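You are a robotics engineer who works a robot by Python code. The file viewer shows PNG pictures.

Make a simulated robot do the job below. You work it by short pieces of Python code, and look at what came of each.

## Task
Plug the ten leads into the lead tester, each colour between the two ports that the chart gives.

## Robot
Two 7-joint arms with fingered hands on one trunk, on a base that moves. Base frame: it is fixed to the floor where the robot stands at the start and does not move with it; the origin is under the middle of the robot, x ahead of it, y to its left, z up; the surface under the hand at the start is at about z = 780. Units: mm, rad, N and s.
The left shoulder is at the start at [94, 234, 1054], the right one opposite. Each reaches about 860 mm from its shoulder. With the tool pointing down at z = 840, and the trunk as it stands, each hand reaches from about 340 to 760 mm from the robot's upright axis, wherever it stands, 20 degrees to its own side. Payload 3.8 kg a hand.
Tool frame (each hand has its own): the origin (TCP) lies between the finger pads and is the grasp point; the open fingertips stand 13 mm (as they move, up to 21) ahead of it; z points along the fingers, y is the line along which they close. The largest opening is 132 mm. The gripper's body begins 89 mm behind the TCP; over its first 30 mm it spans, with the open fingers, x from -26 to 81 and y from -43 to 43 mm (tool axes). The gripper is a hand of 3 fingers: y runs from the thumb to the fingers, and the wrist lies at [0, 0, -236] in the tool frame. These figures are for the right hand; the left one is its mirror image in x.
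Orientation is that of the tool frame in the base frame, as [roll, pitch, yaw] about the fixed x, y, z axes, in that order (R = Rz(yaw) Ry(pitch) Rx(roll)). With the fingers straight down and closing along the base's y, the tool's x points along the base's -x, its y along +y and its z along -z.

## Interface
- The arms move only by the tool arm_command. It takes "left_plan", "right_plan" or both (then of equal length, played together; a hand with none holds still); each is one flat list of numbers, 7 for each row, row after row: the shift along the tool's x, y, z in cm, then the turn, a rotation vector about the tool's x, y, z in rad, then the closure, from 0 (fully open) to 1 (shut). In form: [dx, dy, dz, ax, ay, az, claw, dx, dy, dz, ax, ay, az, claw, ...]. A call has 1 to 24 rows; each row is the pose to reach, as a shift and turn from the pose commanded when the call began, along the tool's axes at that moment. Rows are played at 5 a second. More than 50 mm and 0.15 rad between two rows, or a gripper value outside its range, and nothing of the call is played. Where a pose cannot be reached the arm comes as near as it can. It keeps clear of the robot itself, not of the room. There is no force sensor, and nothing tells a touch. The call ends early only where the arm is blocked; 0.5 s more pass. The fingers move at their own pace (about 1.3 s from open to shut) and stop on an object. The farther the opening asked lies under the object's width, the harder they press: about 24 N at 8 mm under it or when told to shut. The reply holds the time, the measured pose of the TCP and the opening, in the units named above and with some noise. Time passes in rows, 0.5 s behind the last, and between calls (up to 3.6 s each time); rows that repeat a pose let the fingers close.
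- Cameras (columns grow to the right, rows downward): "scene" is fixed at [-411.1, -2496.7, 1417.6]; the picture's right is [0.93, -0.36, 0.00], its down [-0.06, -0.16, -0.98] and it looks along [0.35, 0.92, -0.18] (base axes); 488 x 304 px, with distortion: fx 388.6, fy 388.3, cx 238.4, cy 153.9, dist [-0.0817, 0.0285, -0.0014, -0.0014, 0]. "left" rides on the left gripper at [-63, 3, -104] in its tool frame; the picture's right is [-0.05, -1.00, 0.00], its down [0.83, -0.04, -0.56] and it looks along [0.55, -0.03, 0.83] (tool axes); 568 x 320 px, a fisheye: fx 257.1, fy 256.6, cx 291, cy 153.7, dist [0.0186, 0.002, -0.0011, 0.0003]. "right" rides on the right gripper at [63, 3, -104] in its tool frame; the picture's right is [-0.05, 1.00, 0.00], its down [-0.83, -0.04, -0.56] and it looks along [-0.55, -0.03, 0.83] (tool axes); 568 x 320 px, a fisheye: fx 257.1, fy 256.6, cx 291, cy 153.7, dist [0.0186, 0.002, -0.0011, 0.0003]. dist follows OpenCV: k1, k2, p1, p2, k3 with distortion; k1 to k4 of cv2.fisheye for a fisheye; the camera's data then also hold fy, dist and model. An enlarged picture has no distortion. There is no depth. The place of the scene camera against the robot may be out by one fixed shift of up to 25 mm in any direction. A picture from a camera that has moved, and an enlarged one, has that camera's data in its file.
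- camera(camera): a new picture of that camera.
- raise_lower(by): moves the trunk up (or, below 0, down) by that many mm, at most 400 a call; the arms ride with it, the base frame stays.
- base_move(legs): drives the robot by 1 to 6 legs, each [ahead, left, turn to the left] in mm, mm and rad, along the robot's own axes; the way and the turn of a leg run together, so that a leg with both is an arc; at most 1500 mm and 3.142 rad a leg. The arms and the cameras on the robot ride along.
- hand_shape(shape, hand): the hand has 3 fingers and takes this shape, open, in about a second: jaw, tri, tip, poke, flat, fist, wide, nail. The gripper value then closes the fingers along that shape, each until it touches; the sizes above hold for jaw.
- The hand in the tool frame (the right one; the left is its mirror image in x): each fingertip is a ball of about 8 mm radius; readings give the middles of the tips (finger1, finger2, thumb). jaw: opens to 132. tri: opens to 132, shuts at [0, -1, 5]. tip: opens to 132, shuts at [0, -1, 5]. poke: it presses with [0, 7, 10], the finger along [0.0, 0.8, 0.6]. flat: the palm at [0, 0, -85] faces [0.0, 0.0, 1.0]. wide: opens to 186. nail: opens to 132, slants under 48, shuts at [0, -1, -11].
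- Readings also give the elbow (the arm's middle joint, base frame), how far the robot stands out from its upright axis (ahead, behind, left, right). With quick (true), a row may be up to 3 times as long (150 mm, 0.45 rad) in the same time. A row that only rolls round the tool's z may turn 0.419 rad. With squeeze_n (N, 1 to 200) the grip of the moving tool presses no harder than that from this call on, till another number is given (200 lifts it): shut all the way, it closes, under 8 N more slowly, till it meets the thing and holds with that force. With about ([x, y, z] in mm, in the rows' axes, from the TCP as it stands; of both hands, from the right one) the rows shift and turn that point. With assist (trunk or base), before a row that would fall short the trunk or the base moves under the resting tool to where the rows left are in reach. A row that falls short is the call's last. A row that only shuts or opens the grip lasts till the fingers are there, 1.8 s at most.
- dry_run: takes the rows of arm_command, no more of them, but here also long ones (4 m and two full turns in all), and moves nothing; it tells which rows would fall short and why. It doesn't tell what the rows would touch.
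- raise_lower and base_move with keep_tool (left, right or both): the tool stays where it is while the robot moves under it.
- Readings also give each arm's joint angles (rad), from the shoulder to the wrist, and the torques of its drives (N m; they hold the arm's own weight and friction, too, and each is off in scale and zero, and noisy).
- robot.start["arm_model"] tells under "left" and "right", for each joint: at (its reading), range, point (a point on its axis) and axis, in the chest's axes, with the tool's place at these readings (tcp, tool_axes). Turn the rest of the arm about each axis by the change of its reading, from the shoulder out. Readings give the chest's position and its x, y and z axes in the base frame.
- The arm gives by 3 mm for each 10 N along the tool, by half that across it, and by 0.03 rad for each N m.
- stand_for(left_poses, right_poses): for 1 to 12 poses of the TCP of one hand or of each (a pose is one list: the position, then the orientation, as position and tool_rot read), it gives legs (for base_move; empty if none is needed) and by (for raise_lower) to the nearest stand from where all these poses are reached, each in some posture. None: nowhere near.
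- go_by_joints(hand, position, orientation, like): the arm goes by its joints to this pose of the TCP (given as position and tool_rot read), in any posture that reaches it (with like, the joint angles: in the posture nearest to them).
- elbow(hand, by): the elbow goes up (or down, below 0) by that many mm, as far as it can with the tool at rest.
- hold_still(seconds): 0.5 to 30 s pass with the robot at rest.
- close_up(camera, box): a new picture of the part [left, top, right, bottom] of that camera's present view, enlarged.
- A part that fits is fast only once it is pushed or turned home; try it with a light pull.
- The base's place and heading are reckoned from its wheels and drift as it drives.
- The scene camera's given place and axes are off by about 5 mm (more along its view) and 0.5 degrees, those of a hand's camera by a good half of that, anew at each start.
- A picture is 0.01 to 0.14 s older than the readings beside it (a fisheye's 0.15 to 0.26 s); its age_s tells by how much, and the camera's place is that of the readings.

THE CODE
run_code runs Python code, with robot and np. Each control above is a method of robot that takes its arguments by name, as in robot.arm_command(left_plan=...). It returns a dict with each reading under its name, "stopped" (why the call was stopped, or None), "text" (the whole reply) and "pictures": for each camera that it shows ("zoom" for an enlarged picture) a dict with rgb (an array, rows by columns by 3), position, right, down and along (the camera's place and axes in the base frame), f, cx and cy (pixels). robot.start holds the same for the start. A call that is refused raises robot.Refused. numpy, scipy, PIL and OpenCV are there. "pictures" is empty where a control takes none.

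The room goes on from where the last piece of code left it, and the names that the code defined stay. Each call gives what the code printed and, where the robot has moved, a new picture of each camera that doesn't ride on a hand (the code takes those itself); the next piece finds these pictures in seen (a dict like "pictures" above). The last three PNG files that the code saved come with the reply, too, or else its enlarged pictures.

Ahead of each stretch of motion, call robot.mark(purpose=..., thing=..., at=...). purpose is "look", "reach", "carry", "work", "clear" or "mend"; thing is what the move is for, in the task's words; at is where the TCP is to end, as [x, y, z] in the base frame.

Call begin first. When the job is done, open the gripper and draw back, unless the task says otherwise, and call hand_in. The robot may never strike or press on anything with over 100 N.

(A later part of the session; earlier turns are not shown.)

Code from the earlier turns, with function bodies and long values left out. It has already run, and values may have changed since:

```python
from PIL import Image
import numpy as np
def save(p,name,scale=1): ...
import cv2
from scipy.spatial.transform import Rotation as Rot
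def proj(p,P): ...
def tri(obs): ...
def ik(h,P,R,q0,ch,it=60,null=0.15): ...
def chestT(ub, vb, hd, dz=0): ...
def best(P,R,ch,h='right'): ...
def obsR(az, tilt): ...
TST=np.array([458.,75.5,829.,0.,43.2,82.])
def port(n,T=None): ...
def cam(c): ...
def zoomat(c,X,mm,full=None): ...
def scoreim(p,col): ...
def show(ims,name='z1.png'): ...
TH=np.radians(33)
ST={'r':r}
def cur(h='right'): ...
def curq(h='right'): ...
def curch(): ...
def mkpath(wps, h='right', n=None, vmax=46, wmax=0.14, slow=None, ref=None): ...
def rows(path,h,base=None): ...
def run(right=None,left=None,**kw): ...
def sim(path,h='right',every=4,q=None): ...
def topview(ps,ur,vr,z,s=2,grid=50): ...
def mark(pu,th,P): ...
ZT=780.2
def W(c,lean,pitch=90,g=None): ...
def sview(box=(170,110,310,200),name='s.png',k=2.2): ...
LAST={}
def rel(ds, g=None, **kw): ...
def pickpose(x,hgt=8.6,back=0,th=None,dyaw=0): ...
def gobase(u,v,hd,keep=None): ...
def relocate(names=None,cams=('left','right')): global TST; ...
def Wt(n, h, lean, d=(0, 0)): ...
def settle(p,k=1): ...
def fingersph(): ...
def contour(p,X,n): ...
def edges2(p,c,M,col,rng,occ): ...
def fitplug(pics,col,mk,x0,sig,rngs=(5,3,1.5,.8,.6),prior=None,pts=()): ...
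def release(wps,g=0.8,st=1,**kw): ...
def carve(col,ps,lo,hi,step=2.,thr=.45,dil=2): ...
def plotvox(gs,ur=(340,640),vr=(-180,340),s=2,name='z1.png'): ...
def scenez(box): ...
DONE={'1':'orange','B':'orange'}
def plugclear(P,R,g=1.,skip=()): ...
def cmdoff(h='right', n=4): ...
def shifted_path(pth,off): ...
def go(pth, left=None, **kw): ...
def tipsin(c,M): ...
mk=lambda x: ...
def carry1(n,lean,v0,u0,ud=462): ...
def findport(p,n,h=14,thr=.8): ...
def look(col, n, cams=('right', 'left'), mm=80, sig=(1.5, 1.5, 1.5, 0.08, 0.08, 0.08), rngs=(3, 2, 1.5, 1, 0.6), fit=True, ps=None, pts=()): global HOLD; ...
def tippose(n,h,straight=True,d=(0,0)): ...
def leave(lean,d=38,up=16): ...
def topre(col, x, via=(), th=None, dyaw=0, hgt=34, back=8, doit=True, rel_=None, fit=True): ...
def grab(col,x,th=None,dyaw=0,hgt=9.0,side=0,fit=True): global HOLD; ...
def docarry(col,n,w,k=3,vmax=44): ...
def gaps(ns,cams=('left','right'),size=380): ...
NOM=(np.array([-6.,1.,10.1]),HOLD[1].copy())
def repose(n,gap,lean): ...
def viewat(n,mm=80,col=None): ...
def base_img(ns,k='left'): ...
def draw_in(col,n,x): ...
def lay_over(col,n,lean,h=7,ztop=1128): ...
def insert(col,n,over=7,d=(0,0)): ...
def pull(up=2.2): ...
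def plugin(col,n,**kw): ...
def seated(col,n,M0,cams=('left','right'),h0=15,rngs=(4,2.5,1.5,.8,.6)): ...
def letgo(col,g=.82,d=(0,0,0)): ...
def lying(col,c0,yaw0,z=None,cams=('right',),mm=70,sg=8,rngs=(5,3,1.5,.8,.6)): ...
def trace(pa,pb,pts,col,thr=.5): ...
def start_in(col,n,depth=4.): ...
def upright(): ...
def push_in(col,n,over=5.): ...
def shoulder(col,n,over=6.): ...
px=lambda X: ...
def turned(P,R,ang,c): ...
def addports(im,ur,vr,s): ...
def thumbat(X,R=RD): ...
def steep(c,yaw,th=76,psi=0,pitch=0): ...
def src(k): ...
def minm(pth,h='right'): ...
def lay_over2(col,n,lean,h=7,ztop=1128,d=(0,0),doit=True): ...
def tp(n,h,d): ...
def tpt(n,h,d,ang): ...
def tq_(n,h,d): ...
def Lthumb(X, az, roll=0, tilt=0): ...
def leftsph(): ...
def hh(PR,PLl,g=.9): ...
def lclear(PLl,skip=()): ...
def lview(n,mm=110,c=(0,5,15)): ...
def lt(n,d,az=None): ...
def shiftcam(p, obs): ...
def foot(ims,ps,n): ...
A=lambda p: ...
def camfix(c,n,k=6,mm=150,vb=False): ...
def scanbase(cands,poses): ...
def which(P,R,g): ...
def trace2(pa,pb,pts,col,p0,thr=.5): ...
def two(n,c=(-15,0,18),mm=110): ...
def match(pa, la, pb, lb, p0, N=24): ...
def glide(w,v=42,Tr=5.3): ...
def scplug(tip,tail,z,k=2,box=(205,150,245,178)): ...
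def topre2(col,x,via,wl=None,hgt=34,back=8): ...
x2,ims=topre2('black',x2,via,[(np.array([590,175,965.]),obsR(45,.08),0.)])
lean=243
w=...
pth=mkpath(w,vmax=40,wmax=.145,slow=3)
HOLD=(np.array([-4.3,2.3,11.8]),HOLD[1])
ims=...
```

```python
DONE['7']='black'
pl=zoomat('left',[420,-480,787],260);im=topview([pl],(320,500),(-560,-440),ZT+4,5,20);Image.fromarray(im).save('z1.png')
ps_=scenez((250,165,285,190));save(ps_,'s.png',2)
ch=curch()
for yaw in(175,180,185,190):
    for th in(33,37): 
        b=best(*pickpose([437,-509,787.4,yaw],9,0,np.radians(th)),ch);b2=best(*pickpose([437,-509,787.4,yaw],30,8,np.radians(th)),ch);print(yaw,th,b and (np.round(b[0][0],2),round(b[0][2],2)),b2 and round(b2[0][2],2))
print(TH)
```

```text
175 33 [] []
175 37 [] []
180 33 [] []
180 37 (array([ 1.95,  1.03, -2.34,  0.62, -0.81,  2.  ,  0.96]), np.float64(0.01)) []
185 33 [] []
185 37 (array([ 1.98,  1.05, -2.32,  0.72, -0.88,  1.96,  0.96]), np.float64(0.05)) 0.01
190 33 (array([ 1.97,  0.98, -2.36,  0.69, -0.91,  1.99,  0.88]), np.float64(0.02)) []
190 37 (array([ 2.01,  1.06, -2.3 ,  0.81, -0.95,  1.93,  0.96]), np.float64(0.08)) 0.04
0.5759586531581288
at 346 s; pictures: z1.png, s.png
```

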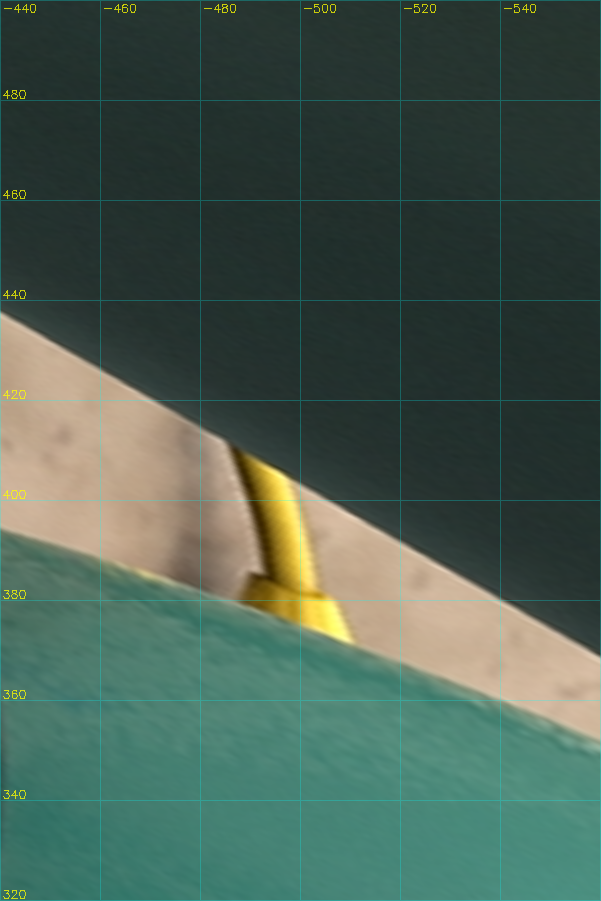

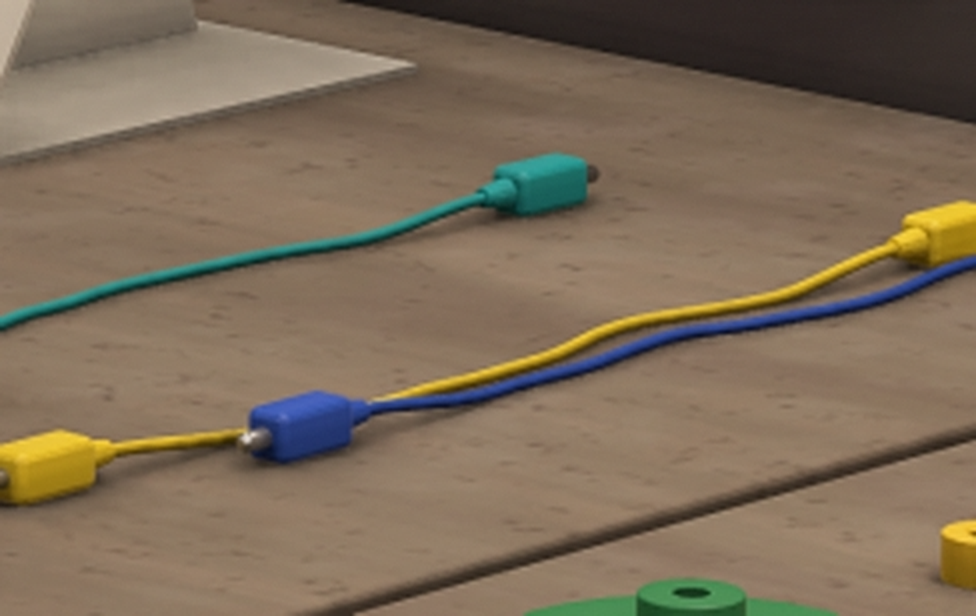

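```python
poses={'pkB':pickpose([437,-509,787.4,180],9),'preB':pickpose([437,-509,787.4,180],32,8),'pkY':pickpose([360,-492,787.4,182],9),'6':Wt('6',-9.6,229),'6f':Wt('6',6,215,(-35,0)),'G':Wt('G',-9.6,230),'Gf':Wt('G',6,215,(-38,0)),'H':Wt('H',-9.6,245),'J':Wt('J',-9.6,230),'K':Wt('K',-9.6,255),'8':Wt('8',-9.6,235),'top':pickpose([460,-125,837.6,265],30,8),'tab':pickpose([440,-350,787.4,275],9),'hiB':W([470,-500,1100],230,88),'pkP':pickpose([300,-150,787.4,275],9)}
scanbase([(0,-20,0,-60),(0,-20,0,-120),(0,-20,0,60),(0,-80,0,3),(0,-80,0,-60),(-20,-100,0,3),(-10,-120,5,3),(-20,-140,10,3),(-10,-120,5,-60)],poses)
```

```text
(0, -20, 0, -60) {'pkB': None, 'preB': None, 'pkY': 0.04, '6': 0.54, '6f': 0.36, 'G': 0.2, 'Gf': 0.04, 'H': 0.27, 'J': 0.13, 'K': 0.34, '8': 0.48, 'top': 0.16, 'tab': 0.23, 'hiB': 0.1, 'pkP': 0.32}
(0, -20, 0, -120) {'pkB': None, 'preB': None, 'pkY': None, '6': 0.59, '6f': 0.41, 'G': 0.26, 'Gf': 0.1, 'H': 0.33, 'J': 0.18, 'K': 0.39, '8': 0.53, 'top': 0.09, 'tab': 0.19, 'hiB': None, 'pkP': 0.23}
(0, -20, 0, 60) {'pkB': None, 'preB': None, 'pkY': 0.19, '6': 0.55, '6f': 0.35, 'G': 0.22, 'Gf': 0.03, 'H': 0.28, 'J': 0.14, 'K': 0.34, '8': 0.49, 'top': 0.22, 'tab': 0.27, 'hiB': 0.5, 'pkP': 0.38}
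(0, -80, 0, 3) {'pkB': 0.0, 'preB': None, 'pkY': 0.16, '6': 0.65, '6f': 0.48, 'G': 0.3, 'Gf': 0.14, 'H': 0.33, 'J': 0.16, 'K': 0.34, '8': 0.54, 'top': 0.14, 'tab': 0.28, 'hiB': 0.39, 'pkP': 0.36}
(0, -80, 0, -60) {'pkB': None, 'preB': None, 'pkY': 0.08, '6': 0.66, '6f': 0.5, 'G': 0.31, 'Gf': 0.16, 'H': 0.34, 'J': 0.17, 'K': 0.35, '8': 0.55, 'top': 0.1, 'tab': 0.26, 'hiB': 0.18, 'pkP': 0.29}
(-20, -100, 0, 3) {'pkB': None, 'preB': None, 'pkY': 0.15, '6': 0.78, '6f': 0.59, 'G': 0.4, 'Gf': 0.24, 'H': 0.43, 'J': 0.25, 'K': 0.43, '8': 0.65, 'top': 0.07, 'tab': 0.28, 'hiB': 0.41, 'pkP': 0.33}
(-10, -120, 5, 3) {'pkB': 0.06, 'preB': 0.02, 'pkY': 0.19, '6': 0.7, '6f': 0.53, 'G': 0.34, 'Gf': 0.2, 'H': 0.35, 'J': 0.17, 'K': 0.32, '8': 0.55, 'top': 0.09, 'tab': 0.28, 'hiB': 0.45, 'pkP': 0.34}
(-20, -140, 10, 3) {'pkB': 0.09, 'preB': 0.04, 'pkY': 0.2, '6': 0.69, '6f': 0.53, 'G': 0.33, 'Gf': 0.2, 'H': 0.33, 'J': 0.16, 'K': 0.3, '8': 0.53, 'top': 0.07, 'tab': 0.27, 'hiB': 0.36, 'pkP': 0.33}
(-10, -120, 5, -60) {'pkB': None, 'preB': None, 'pkY': 0.1, '6': 0.71, '6f': 0.55, 'G': 0.35, 'Gf': 0.22, 'H': 0.36, 'J': 0.18, 'K': 0.34, '8': 0.56, 'top': 0.04, 'tab': 0.26, 'hiB': 0.19, 'pkP': 0.27}
at 346 s; pictures: none, as the robot has not moved
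```

```python
C=[(0,-110,5,3),(0,-110,5,45),(-10,-120,5,45),(-15,-120,10,3),(-15,-120,10,45),(-25,-130,14,3),(-25,-130,14,45)]
scanbase(C,poses)
for b in C:
    ch=chestT(b[0],b[1],np.radians(b[2]),b[3]);print(b,[(round(ik('left',np.array(P_),obsR(a,.08),curq('left'),ch)[2],2),round(ik('left',np.array(P_),obsR(a,.08),curq('left'),ch)[1])) for P_,a in(([590,175,965.],45),([585,100,970.],45))])
```

```text
(0, -110, 5, 3) {'pkB': 0.07, 'preB': 0.03, 'pkY': 0.19, '6': 0.63, '6f': 0.47, 'G': 0.28, 'Gf': 0.15, 'H': 0.3, 'J': 0.13, 'K': 0.28, '8': 0.5, 'top': 0.12, 'tab': 0.28, 'hiB': 0.43, 'pkP': 0.35}
(0, -110, 5, 45) {'pkB': 0.11, 'preB': 0.07, 'pkY': 0.25, '6': 0.65, '6f': 0.48, 'G': 0.3, 'Gf': 0.16, 'H': 0.31, 'J': 0.14, 'K': 0.29, '8': 0.51, 'top': 0.14, 'tab': 0.29, 'hiB': 0.38, 'pkP': 0.36}
(-10, -120, 5, 45) {'pkB': 0.09, 'preB': 0.05, 'pkY': 0.24, '6': 0.71, '6f': 0.54, 'G': 0.35, 'Gf': 0.21, 'H': 0.36, 'J': 0.18, 'K': 0.33, '8': 0.56, 'top': 0.1, 'tab': 0.29, 'hiB': 0.42, 'pkP': 0.35}
(-15, -120, 10, 3) {'pkB': 0.08, 'preB': 0.04, 'pkY': 0.19, '6': 0.62, '6f': 0.46, 'G': 0.27, 'Gf': 0.14, 'H': 0.28, 'J': 0.12, 'K': 0.26, '8': 0.48, 'top': 0.11, 'tab': 0.27, 'hiB': 0.33, 'pkP': 0.35}
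(-15, -120, 10, 45) {'pkB': 0.12, 'preB': 0.08, 'pkY': 0.26, '6': 0.63, '6f': 0.47, 'G': 0.29, 'Gf': 0.15, 'H': 0.29, 'J': 0.13, 'K': 0.27, '8': 0.49, 'top': 0.13, 'tab': 0.28, 'hiB': 0.29, 'pkP': 0.36}
(-25, -130, 14, 3) {'pkB': 0.09, 'preB': 0.05, 'pkY': 0.2, '6': 0.6, '6f': 0.45, 'G': 0.26, 'Gf': 0.13, 'H': 0.27, 'J': 0.11, 'K': 0.24, '8': 0.46, 'top': 0.11, 'tab': 0.26, 'hiB': 0.26, 'pkP': 0.35}
(-25, -130, 14, 45) {'pkB': 0.14, 'preB': 0.1, 'pkY': 0.26, '6': 0.62, '6f': 0.46, 'G': 0.27, 'Gf': 0.14, 'H': 0.28, 'J': 0.12, 'K': 0.26, '8': 0.48, 'top': 0.13, 'tab': 0.28, 'hiB': 0.23, 'pkP': 0.35}
(0, -110, 5, 3) [(np.float64(0.41), 0), (np.float64(0.43), 0)]
(0, -110, 5, 45) [(np.float64(0.47), 0), (np.float64(0.48), 0)]
(-10, -120, 5, 45) [(np.float64(0.46), 0), (np.float64(0.48), 0)]
(-15, -120, 10, 3) [(np.float64(0.39), 0), (np.float64(0.4), 0)]
(-15, -120, 10, 45) [(np.float64(0.45), 0), (np.float64(0.46), 0)]
(-25, -130, 14, 3) [(np.float64(0.32), 0), (np.float64(0.36), 0)]
(-25, -130, 14, 45) [(np.float64(0.4), 0), (np.float64(0.43), 0)]
at 346 s; pictures: none, as the robot has not moved
```

```python
letgo('black');P,R=cur()
run(mkpath([leave(243,24,22),W([465,-70,915],240,80)]))
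mark('reach','blue lead',pickpose([437,-509,787.4,180],9)[0])
ST['r']=robot.raise_lower(by=40);print(ST['r']['stopped'],np.round(cur()[0]),np.round(cur('left')[0]))
gobase(-5,-115,5);ST['r']=robot.hold_still(seconds=.5)
relocate();print(TST,curch()[0])
pr=cam('right');pl=cam('left');show([np.vstack([pr['rgb'],pl['rgb']])],'z1.png')
```

```text
right t 348.1 pinch [497.3   4.5 850.4] w 23.5 q [ 2.31  1.04 -1.83  1.95 -1.28  0.56  1.19] el [ 370. -392. 1155.] stopped None
right t 350.1 pinch [464.8 -69.6 913. ] w 24.7 q [ 2.61  1.2  -1.92  2.16 -1.31  0.83  1.57] el [ 316. -422. 1224.] stopped None
None [464. -75. 957.] [ 591.  175. 1004.]
base [  -8.9 -115.4    5. ]
right t 352.9 pinch [ 461.2 -123.7  952.7] w 24.7 q [ 1.96  1.16 -1.2   2.12 -1.5   1.24  1.61] el [ 364. -510. 1154.] stopped None
left t 352.9 pinch [569.  133.4 999. ] w 132.1 q [ 1.97  0.98 -1.05  1.25 -1.45  1.88 -0.04] el [ 330.  291. 1152.] stopped None
tester moved [-0.226  0.12   0.325 -0.003] 13 rms 0.44
[456.81761237  70.8896404  831.91780367   0.00028183  42.          80.        ] [  29.56957578 -112.34006493 1090.9       ]
at 353 s; pictures: scene, z1.png
```

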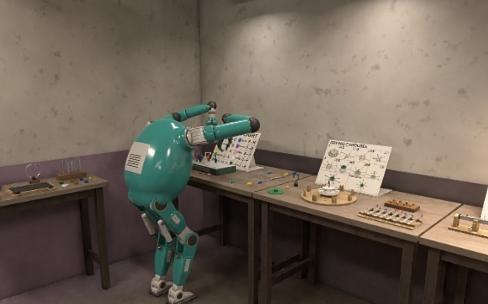

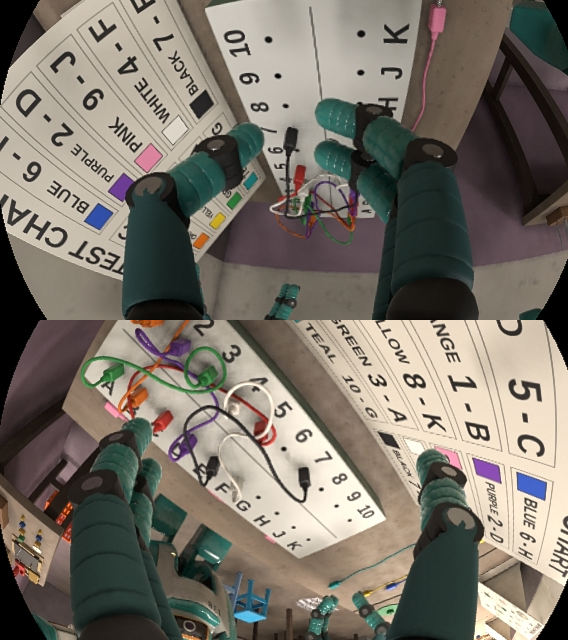

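```python
xp,ims=lying('pink',[333,-113,787.4],268,z=787.4,mm=90,sg=10)
g=camfix('left','6',10)[0];pb=g(zoomat('left',port('6')+[0,10,55],230));g=camfix('right','6',8)[0];pa=g(zoomat('right',port('6')+[0,10,55],200))
show([pa['rgb'],pb['rgb']],'z1.png');show(ims,'z2.png')
ps_=scenez((198,140,232,172));save(ps_,'s.png',1.8)
```

```text
pink [ 335.1 -114.2  787.6  271.3] (103, 103)
at 353 s; pictures: z1.png, z2.png, s.png
```

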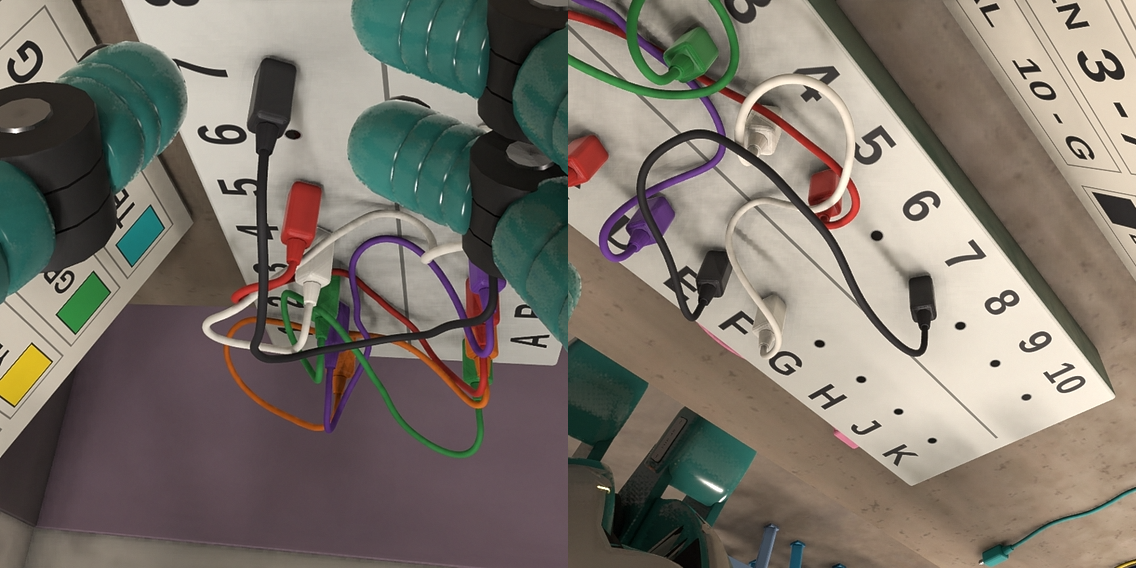

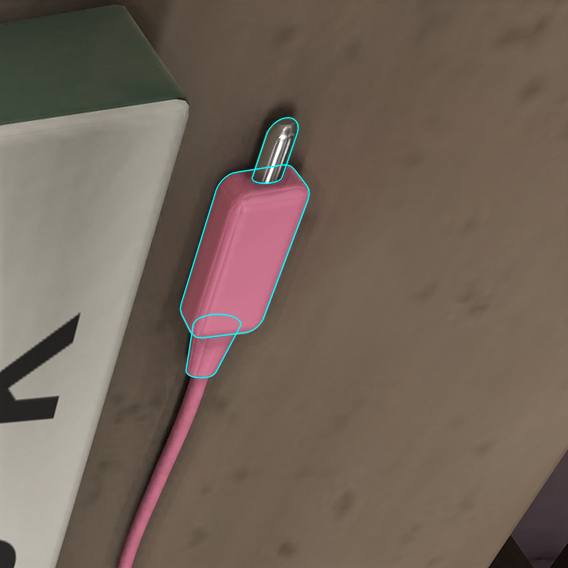

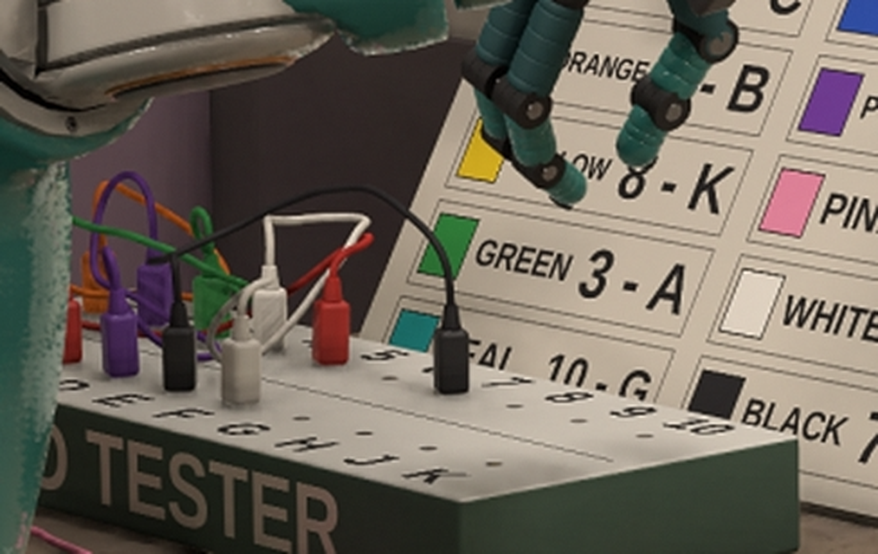

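```python
x=np.array([437,-509,787.4,180.])
via=[W([450,-300,930],220,52),W([447,-470,865],190,14)]
x,ims=topre2('blue',x,via,hgt=30)
if ims:
    pr=zoomat('right',x[:3],140);im=topview([pr],(400,490),(-545,-465),ZT+1.7,6,10);show(ims,'z1.png');Image.fromarray(im).save('z2.png')
```

```text
17 rows; clearance {'table': (22, 16), 'tester': (103, 0), 'chart': (183, 0), 'wall': (164, 14), 'hook': (103, 14)}
[(99, None), (99, None), (99, None)] 99 (99, None)
every row is in reach
right t 357.1 pinch [ 452.9 -509.4  810.6] w 23.6 q [ 1.84  0.98 -2.23  0.72 -0.75  2.01  1.18] el [ 385. -481. 1082.] stopped None
blue [ 437.5 -507.3  787.3  183.5] (101, 103)
at 357 s; pictures: scene, z1.png, z2.png
```

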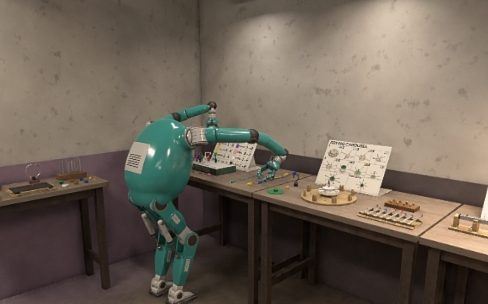

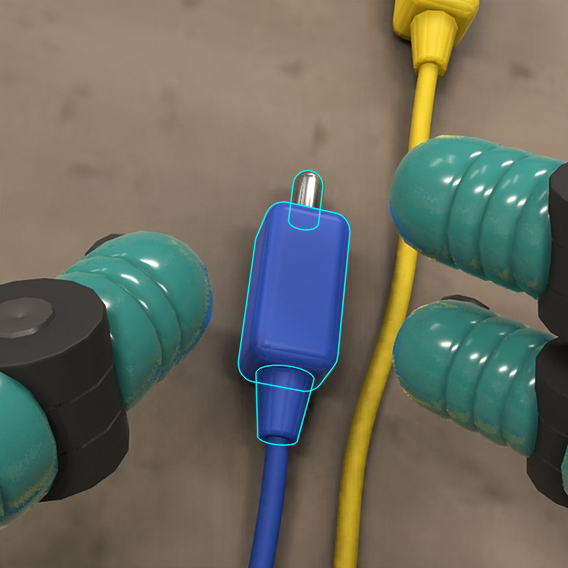

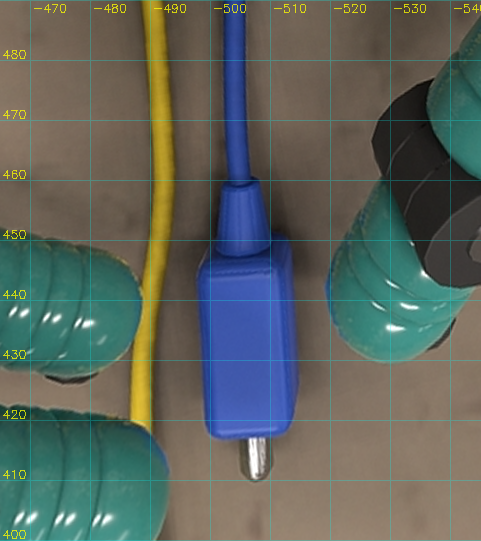

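```python
ft=np.array(ST['r']['right_fingertips']);print(ft)
P_,R_=pickpose(x,9);print(np.round(ft@R_.T+P_-x[:3]*[1,1,0]-[0,0,ZT],1))
```

```text
[[ 12.5  19.5   4.6]
 [-12.1  19.9   4.9]
 [ -0.6 -20.2   4.4]]
[[ -7.1  12.   29.3]
 [  4.6  21.5   9.8]
 [  9.1 -19.9   7.7]]
at 357 s; pictures: none, as the robot has not moved
```

```python
ims=grab('blue',x,hgt=9.2);print(LAST['gripok'],HOLD[0]);show(ims+[zoomat('right',x[:3],120)['rgb']],'z2.png')
```

```text
right t 358.4 pinch [ 443.2 -507.   790.2] w 19.3 q [ 1.83  0.98 -2.23  0.8  -0.78  1.95  1.19] el [ 387. -481. 1080.] stopped None
err [ 1.3  0.1 -0.7]
right t 359.8 pinch [ 445.8 -507.8  790.3] w 11.3 q [ 1.83  0.97 -2.22  0.78 -0.78  1.96  1.18] el [ 389. -480. 1080.] stopped None
[[11.6, 1.0, 0.4], [-11.6, 16.2, 5.1], [0.5, -6.1, -0.3]] gap 9.9
blue shift(a,side,top) [1.6 0.5 0.1] rot deg [0.3 0.2 5. ] (19, 22)
tips in plug frame (a,side,top): [[-3.0, 11.7, 18.0], [-10.1, -11.8, 4.3], [-10.3, 14.0, 7.2]]
True [-4.72298903  4.76711811 14.15716527]
at 360 s; pictures: scene, z2.png
```

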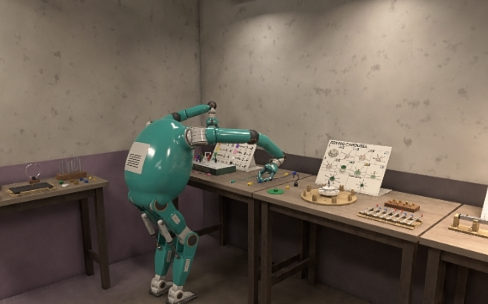

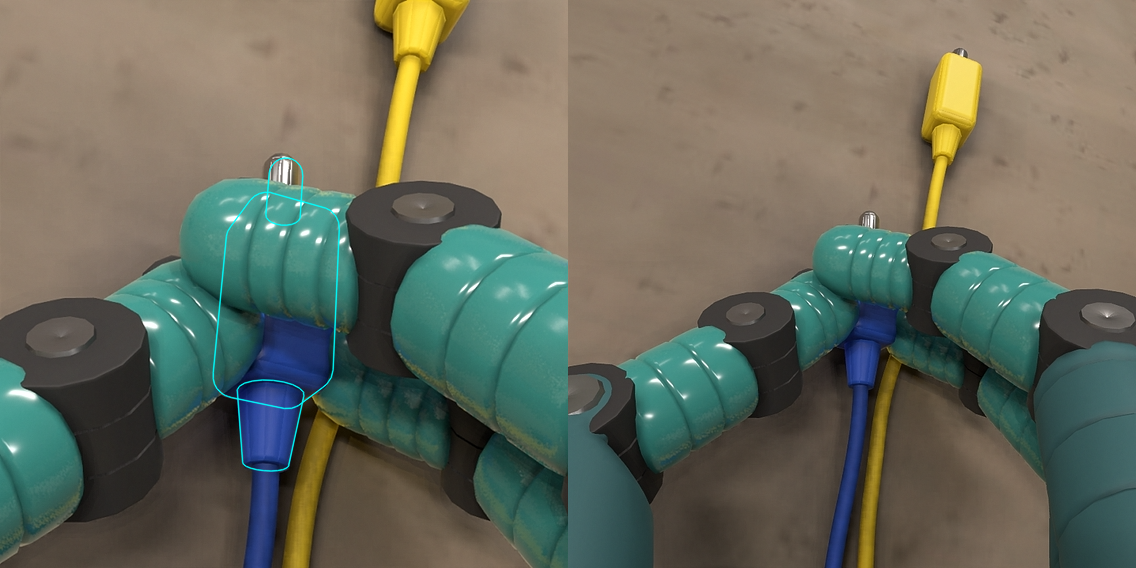

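```python
HOLD=(np.array([-4.3,3.5,13.]),NOM[1]@Rot.from_rotvec([.1,0,.04]).as_matrix())
mark('carry','blue lead',Wt('6',-9,229)[0])
pth=mkpath([W([447,-511,812],184,3),W([452,-516,850],188,14)],vmax=22);print(minm(pth));run(settle(pth,1))
show([zoomat('right',[445,-505,800],170)['rgb']],'z2.png');sview((250,150,300,190),'s.png',1.7)
```

```text
(4, np.float64(0.08), 0, np.float64(0.0))
right t 361.0 pinch [ 452.5 -512.4  849.4] w 11.3 q [ 2.12  1.25 -2.22  1.22 -0.92  1.77  1.3 ] el [ 349. -531. 1168.] stopped None
at 361 s; pictures: scene, z2.png, s.png
```

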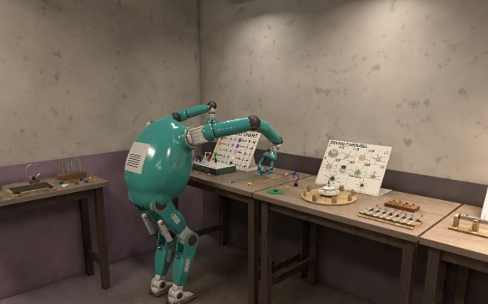

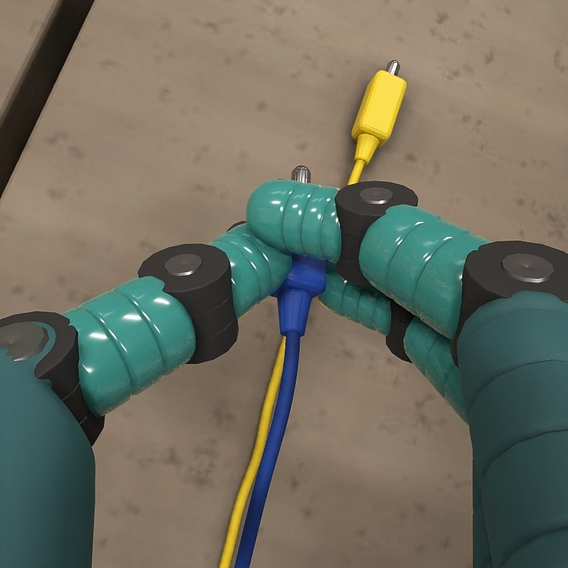

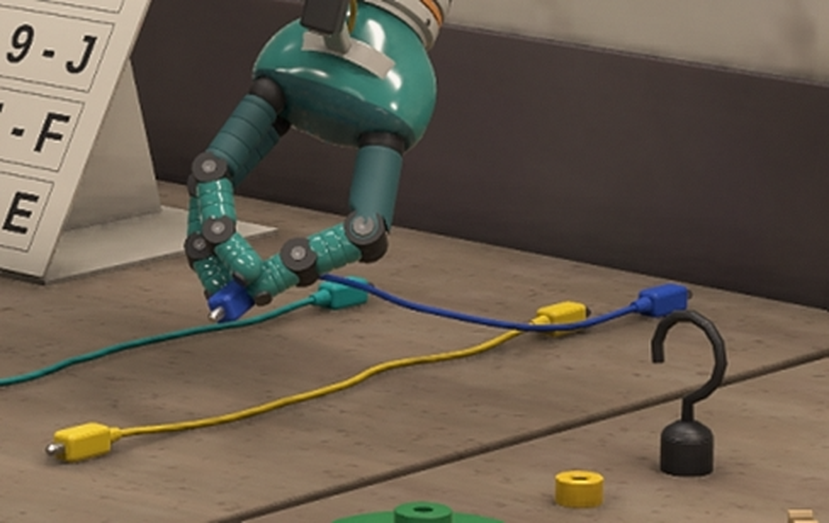

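```python
w=[W([468,-540,945],203,46),W([470,-552,1035],220,76),W([465,-550,1090],230,88)]
pth=mkpath(w,vmax=30);print(minm(pth));sim(pth,every=0);txt=robot.dry_run(right_plan=rows(pth,'right'))['text'].split('\n')[0];print(txt)
if 'every row' in txt:
    run(pth);sview((235,110,325,200),'s.png',1.7)
```

```text
(12, np.float64(0.25), 0, np.float64(0.0))
12 rows; clearance {'table': (71, 0), 'tester': (309, 0), 'chart': (258, 0), 'wall': (215, 0), 'hook': (107, 1)}
every row is in reach
right t 364.0 pinch [ 463.5 -552.2 1090.5] w 11.0 q [ 2.6   2.14 -1.73  1.66 -1.05  1.59  0.57] el [ 113. -656. 1163.] stopped None
at 364 s; pictures: scene, s.png
```

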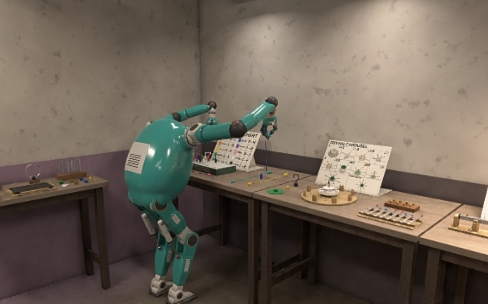

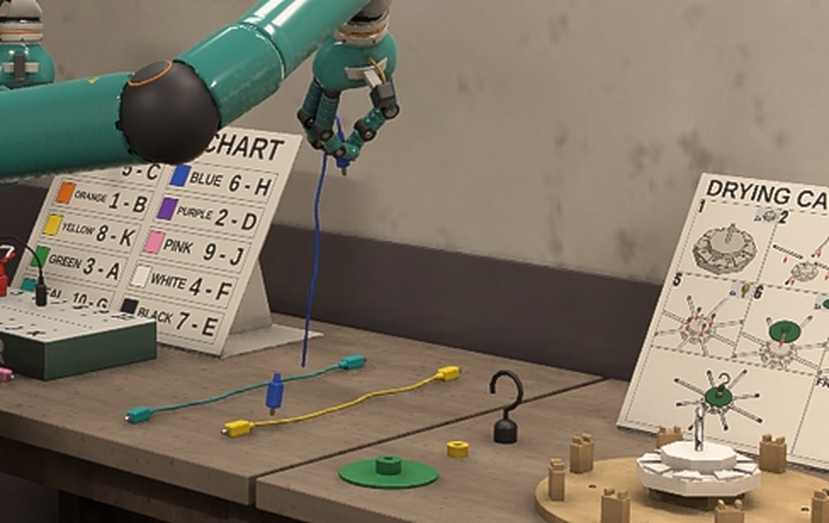

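```python
sview((250,130,295,190),'s.png',1.7)
```

```text
at 368 s; pictures: s.png
```

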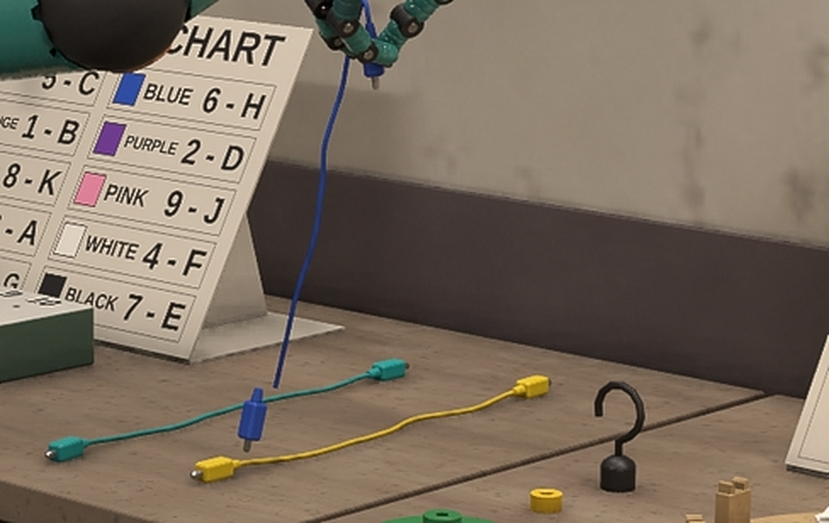

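```python
rel([[0,0,-9],[0,0,-17],[0,0,-19],[0,0,-19],[0,0,-19],[0,0,-19]]);sview((250,130,295,190),'s.png',1.7)
```

```text
right t 372.8 pinch [ 464.5 -552.9 1070.3] w 11.0 q [ 2.57  2.16 -1.76  1.69 -1.05  1.54  0.55] el [ 108. -660. 1156.] stopped None
at 373 s; pictures: scene, s.png
```

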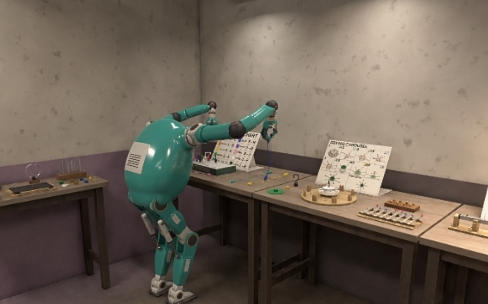

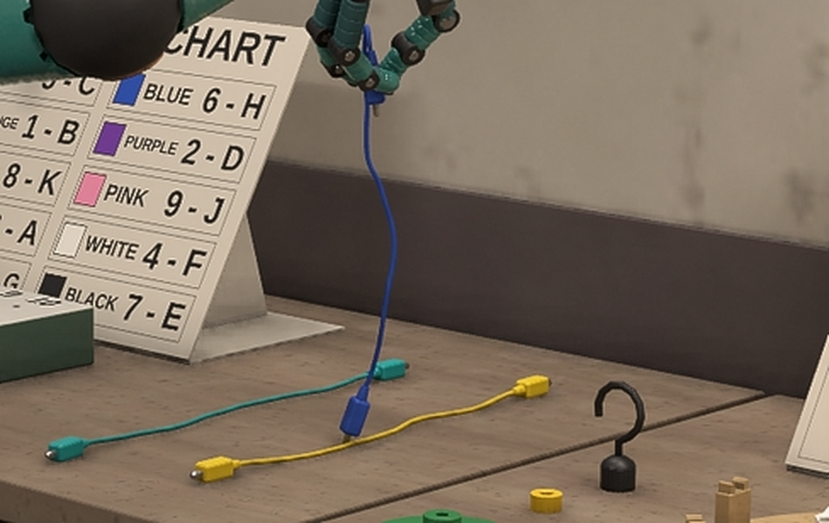

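```python
w=[W([464,-546,1105],231,89),W([465,-500,1138],234,90),W([468,-380,1150],236,90),W([470,-166,1150],238,90)]
pth=glide(w,v=38);print(len(pth),minm(pth));txt=robot.dry_run(right_plan=rows(pth,'right'))['text'].split('\n')[0];print(txt)
if 'every row' in txt:
    run(pth);ps_=scenez((205,140,255,180));save(ps_,'s.png',1.6);g=camfix('left','9',10)[0];pb=g(zoomat('left',[490,-130,860],220));show([pb['rgb']],'z1.png')
```

```text
17 (17, np.float64(0.41), 0, np.float64(0.0))
every row is in reach
right t 376.5 pinch [ 471.8 -164.6 1151.8] w 10.9 q [ 2.64  1.41 -1.56  1.96 -1.04  1.18  1.44] el [ 279. -543. 1279.] stopped None
at 378 s; pictures: scene, s.png, z1.png
```

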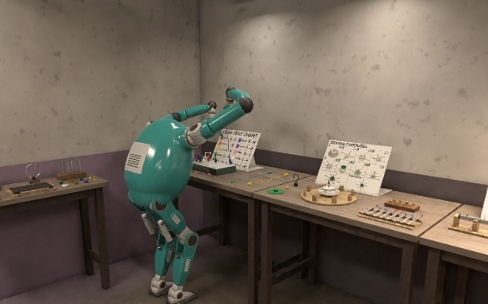

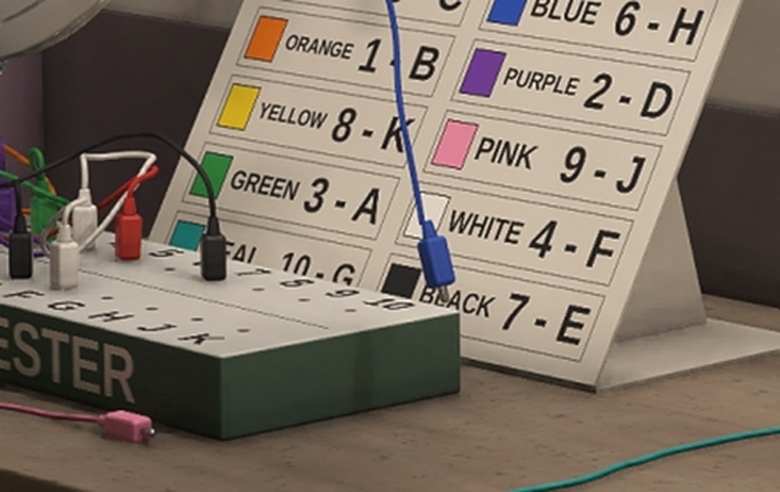

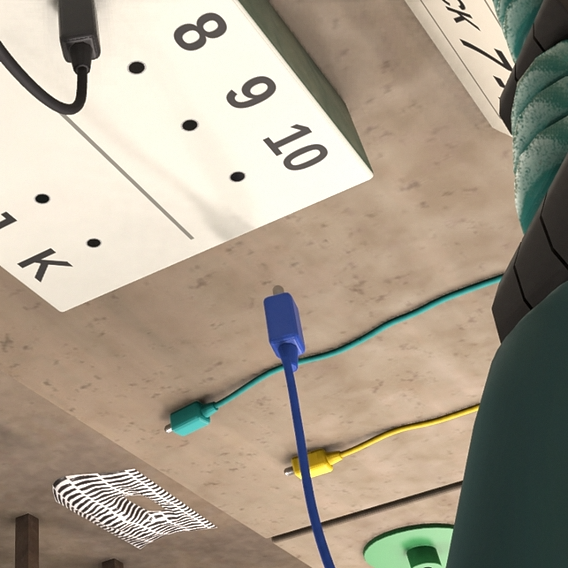

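```python
def hangpos(col,box=(205,140,255,180)):
    r=robot.close_up(camera='scene',box=list(box));p=r['pictures']['zoom'];m=(scoreim(p,col)<.5).astype(np.uint8);m=cv2.erode(m,np.ones((9,9),np.uint8));m[:100]=0;m[:, :170]=0;m[215:]=0
    ys,xs=np.nonzero(m);return r.get('time'),(round(xs.mean()*1.6),round(ys.mean()*1.6)) if len(xs) else None
for i in range(14): print(hangpos('blue'))
```

```text
(None, (355, 257))
(None, (355, 257))
(None, (355, 257))
(None, (355, 257))
(None, (355, 257))
(None, (355, 257))
(None, (355, 257))
(None, (355, 257))
(None, (355, 257))
(None, (355, 257))
(None, (355, 257))
(None, (355, 257))
(None, (355, 257))
(None, (355, 257))
at 381 s; pictures: 2056_zoom.png, 2057_zoom.png, 2058_zoom.png
```

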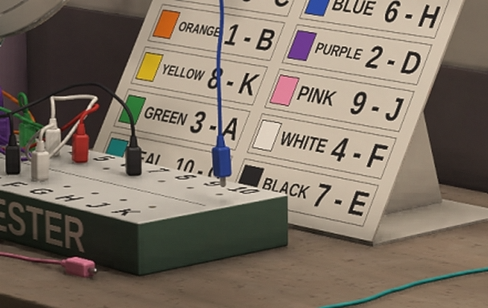

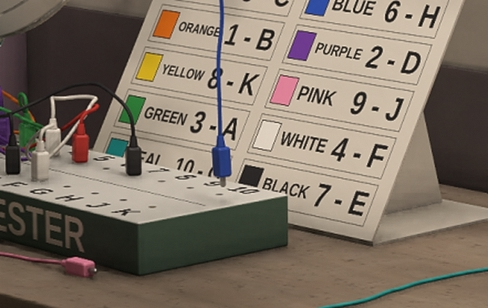

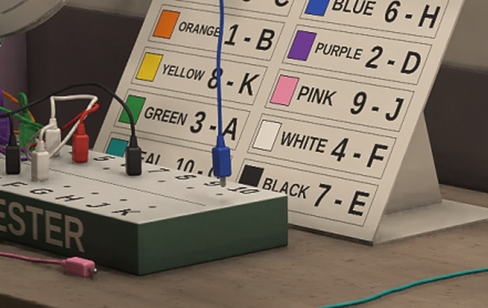

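```python
def hang3(col,X0=(490,-130,872)):
    ps_=scenez((205,140,265,180));ps_['position']=ps_['position']+[1.6,-1.3,3.15];pl=zoomat('left',X0,260);o=[]
    for p,k in((ps_,7),(pl,13)):
        m=(scoreim(p,col)<.5).astype(np.uint8);m=cv2.erode(m,np.ones((k,k),np.uint8));n,lab,st,cen=cv2.connectedComponentsWithStats(m);e=proj(p,np.array(X0,float))
        if n<2: return None
        i=1+np.argmin([np.linalg.norm(cen[j]-e)+(300 if st[j,4]<12 else 0) for j in range(1,n)]);o.append((p,*cen[i]))
    return np.round(tri(o)[0]),np.round(tri(o)[1],1)
print(hang3('blue'))
for s in(.5,.8):
    ST['r']=robot.hold_still(seconds=s);print(ST['r']['time'],hang3('blue'))
```

```text
(array([ 480., -141.,  869.]), array([0.3, 0.3]))
381.2 (array([ 481., -139.,  869.]), array([0.3, 0.3]))
382.0 (array([ 481., -139.,  869.]), array([0.3, 0.3]))
at 382 s; pictures: scene, 2065_zoom.png, 2067_zoom.png, 2069_zoom.png
```

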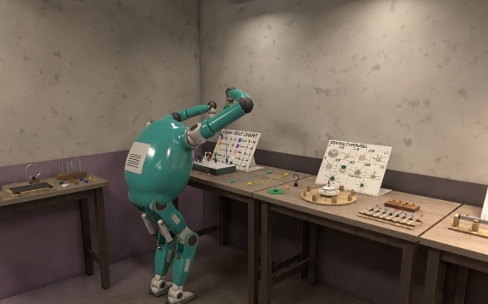

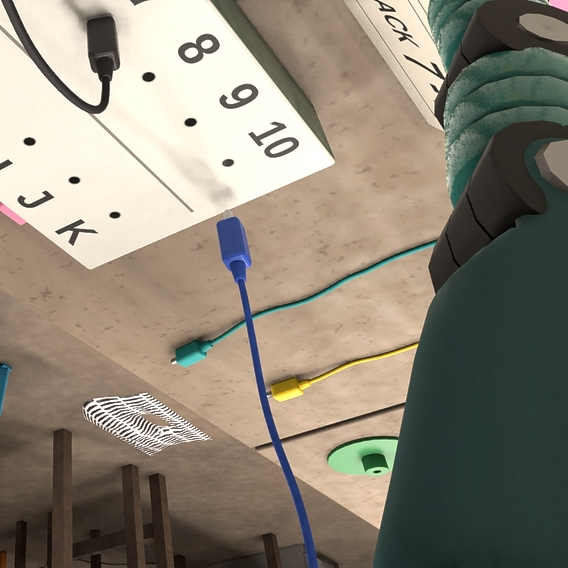

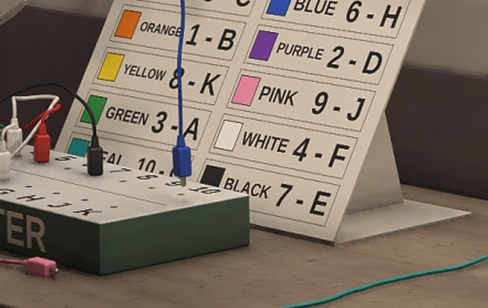

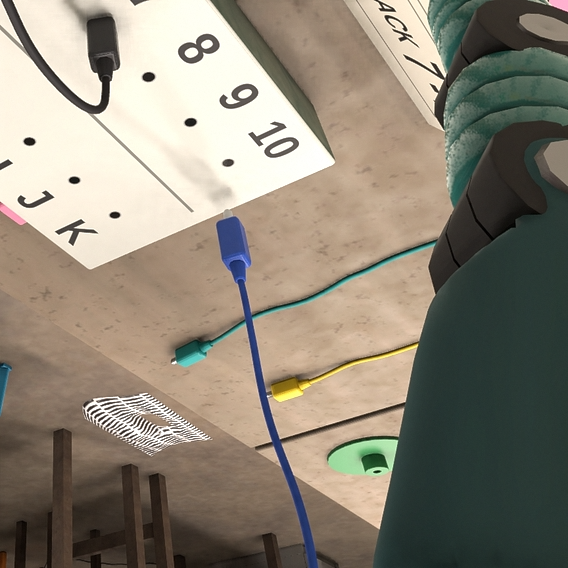

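```python
d=(-33,0)
w=[W([484,-170,1131],238,90),W([497,-132,1075],236,90),W([517,-60,1018],232,90),W([526,15,990],225,90),W([492,50,972],218,90),Wt('6',62,215,d),Wt('6',6,215,d)]
pth=settle(mkpath(w,vmax=29,slow=3),2);sim(pth,every=0);print(minm(pth),[plugclear(*a) for a in pth[-9:]],min(hh(a,cur('left'))[0] for a in pth))
print([plugclear(*Wt('6',2,215+14*k,(-33*(1-k),0))) for k in(0,.25,.5,.75,1)],plugclear(*Wt('6',-9.6,229)))
txt=robot.dry_run(right_plan=rows(pth[::-2][::-1],'right'))['text'].split('\n')[0];print(txt)
if 'every row' in txt:
    go(pth);pa,pb=two('6',(-15,0,22),130);ims=look('blue','6',ps=[pa,pb],sig=(2,2,2,.1,.1,.1));show(ims);sview((195,140,245,180),'s.png',1.6);save(zoomat('left',[480,-20,850],280),'z2.png',1.3)
```

```text
20 rows; clearance {'table': (71, 19), 'tester': (19, 19), 'chart': (152, 9), 'wall': (310, 8), 'hook': (337, 19)}
(20, np.float64(0.42), 0, np.float64(0.0)) [(86, '7'), (68, '7'), (48, '7'), (29, 'F'), (19, 'F'), (14, 'F'), (11, 'F'), (11, 'F'), (11, 'F')] 92.7
[(8, 'F'), (8, '7'), (7, '7'), (7, '7'), (4, '7')] (4, '7')
every row is in reach
right t 386.2 pinch [466.1  45.3 869.4] w 8.2 q [ 2.36  0.61 -1.86  1.93 -1.98  0.74  2.59] el [ 400. -321. 1218.] stopped None
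ports seen 5 4 dlt [ 1.4 -0.7  0.4]
blue 6 loc [] d [-1.3 -0.   1.5] [-0.1 -1.1  4.5] (90, 113) tip-port [-30.9  -4.    7.2] tilt [ 1.7 -4.4] hold [-4.   4.1 11.1] [0.57 0.09 0.81]
at 386 s; pictures: scene, z1.png, s.png, z2.png
```

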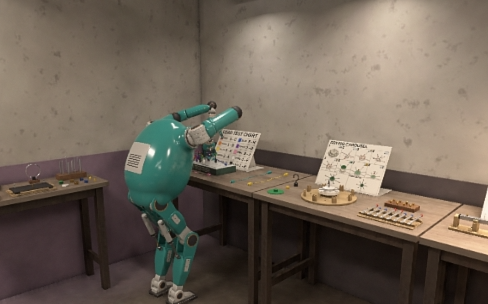

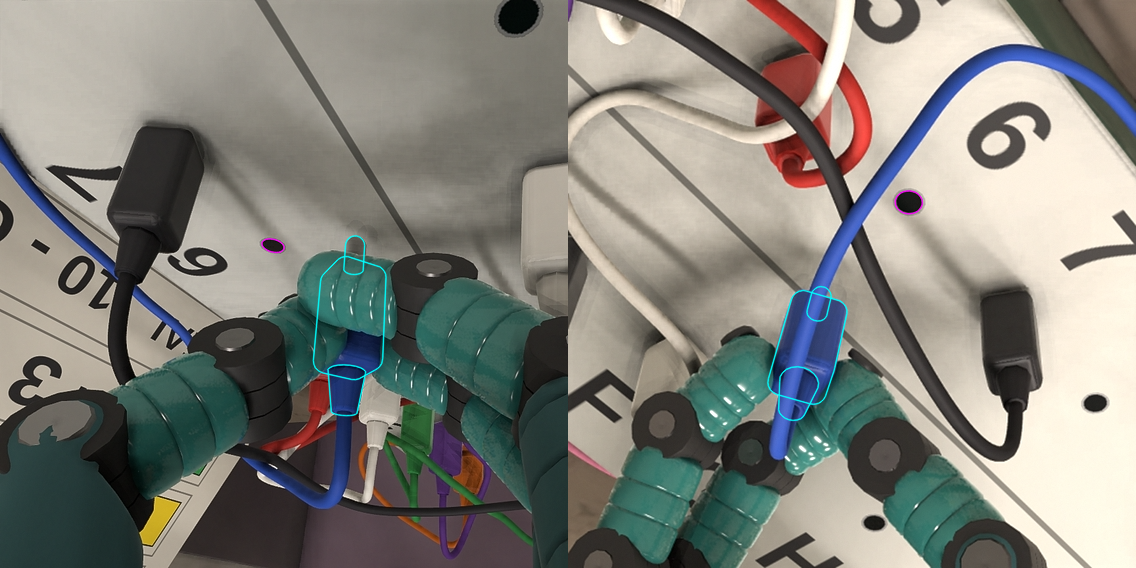

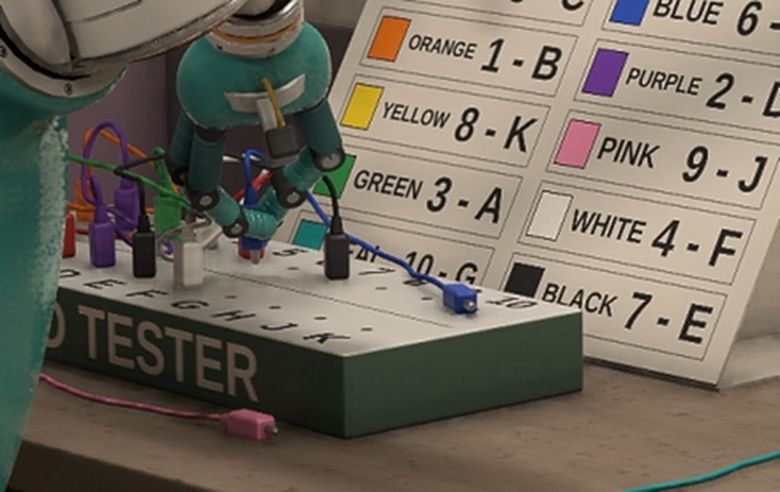

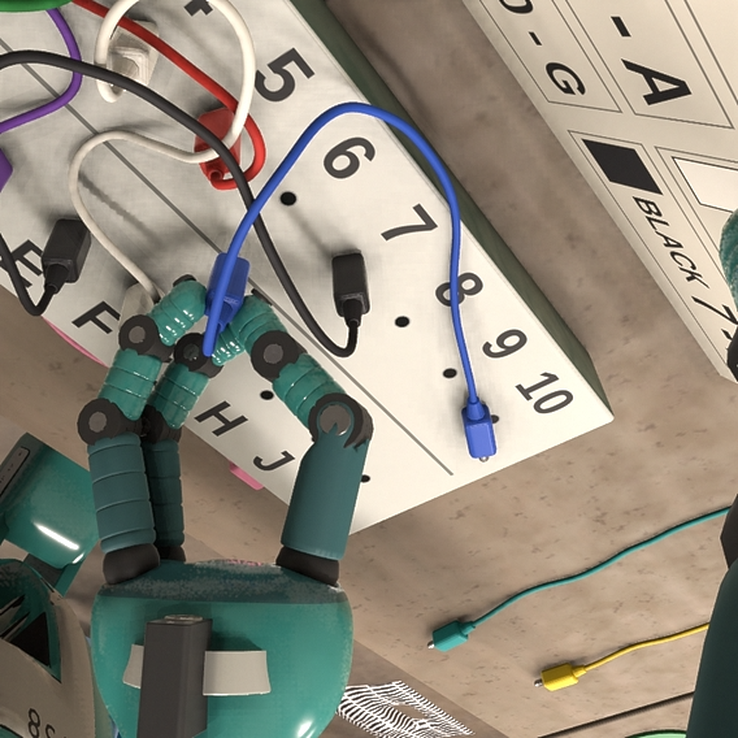

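```python
mark('work','blue lead',tpt('6',-9.6,(0,0),11)[0])
pth=[tpt('6',4.5,(-28,-2),1),tpt('6',3,(-21,0),4),tpt('6',2.5,(-13,1),7),tpt('6',2.5,(-5,0),10)]+[tpt('6',2.5,(0,0),11)]*3
print([plugclear(*a) for a in pth],plugclear(*tpt('6',-9.6,(0,0),11)),minm(pth));go(pth)
pa,pb=two('6',(0,0,16),80);ims=look('blue','6',ps=[pa,pb],sig=(1.5,1.5,1.5,.08,.08,.08));show(foot(ims,(pa,pb),'6'))
```

```text
[(7, '7'), (4, '7'), (6, '7'), (8, '7'), (6, '7'), (6, '7'), (6, '7')] (6, '7') (7, np.float64(0.48), 0, np.float64(0.0))
right t 387.8 pinch [498.2  47.1 864.5] w 8.5 q [ 2.33  0.67 -1.93  1.79 -1.73  0.47  2.12] el [ 404. -343. 1207.] stopped None
ports seen 3 2 dlt [0.2 0.1 0.9]
blue 6 loc [] d [ 0.5  1.3 -1.6] [1.7 0.2 0.2] (67, 94) tip-port [0.6 0.6 2.5] tilt [ 0.1 -0.1] hold [-4.3  2.2 12.1] [0.57 0.09 0.81]
t face 224.20418837597273
at 388 s; pictures: scene, z1.png
```

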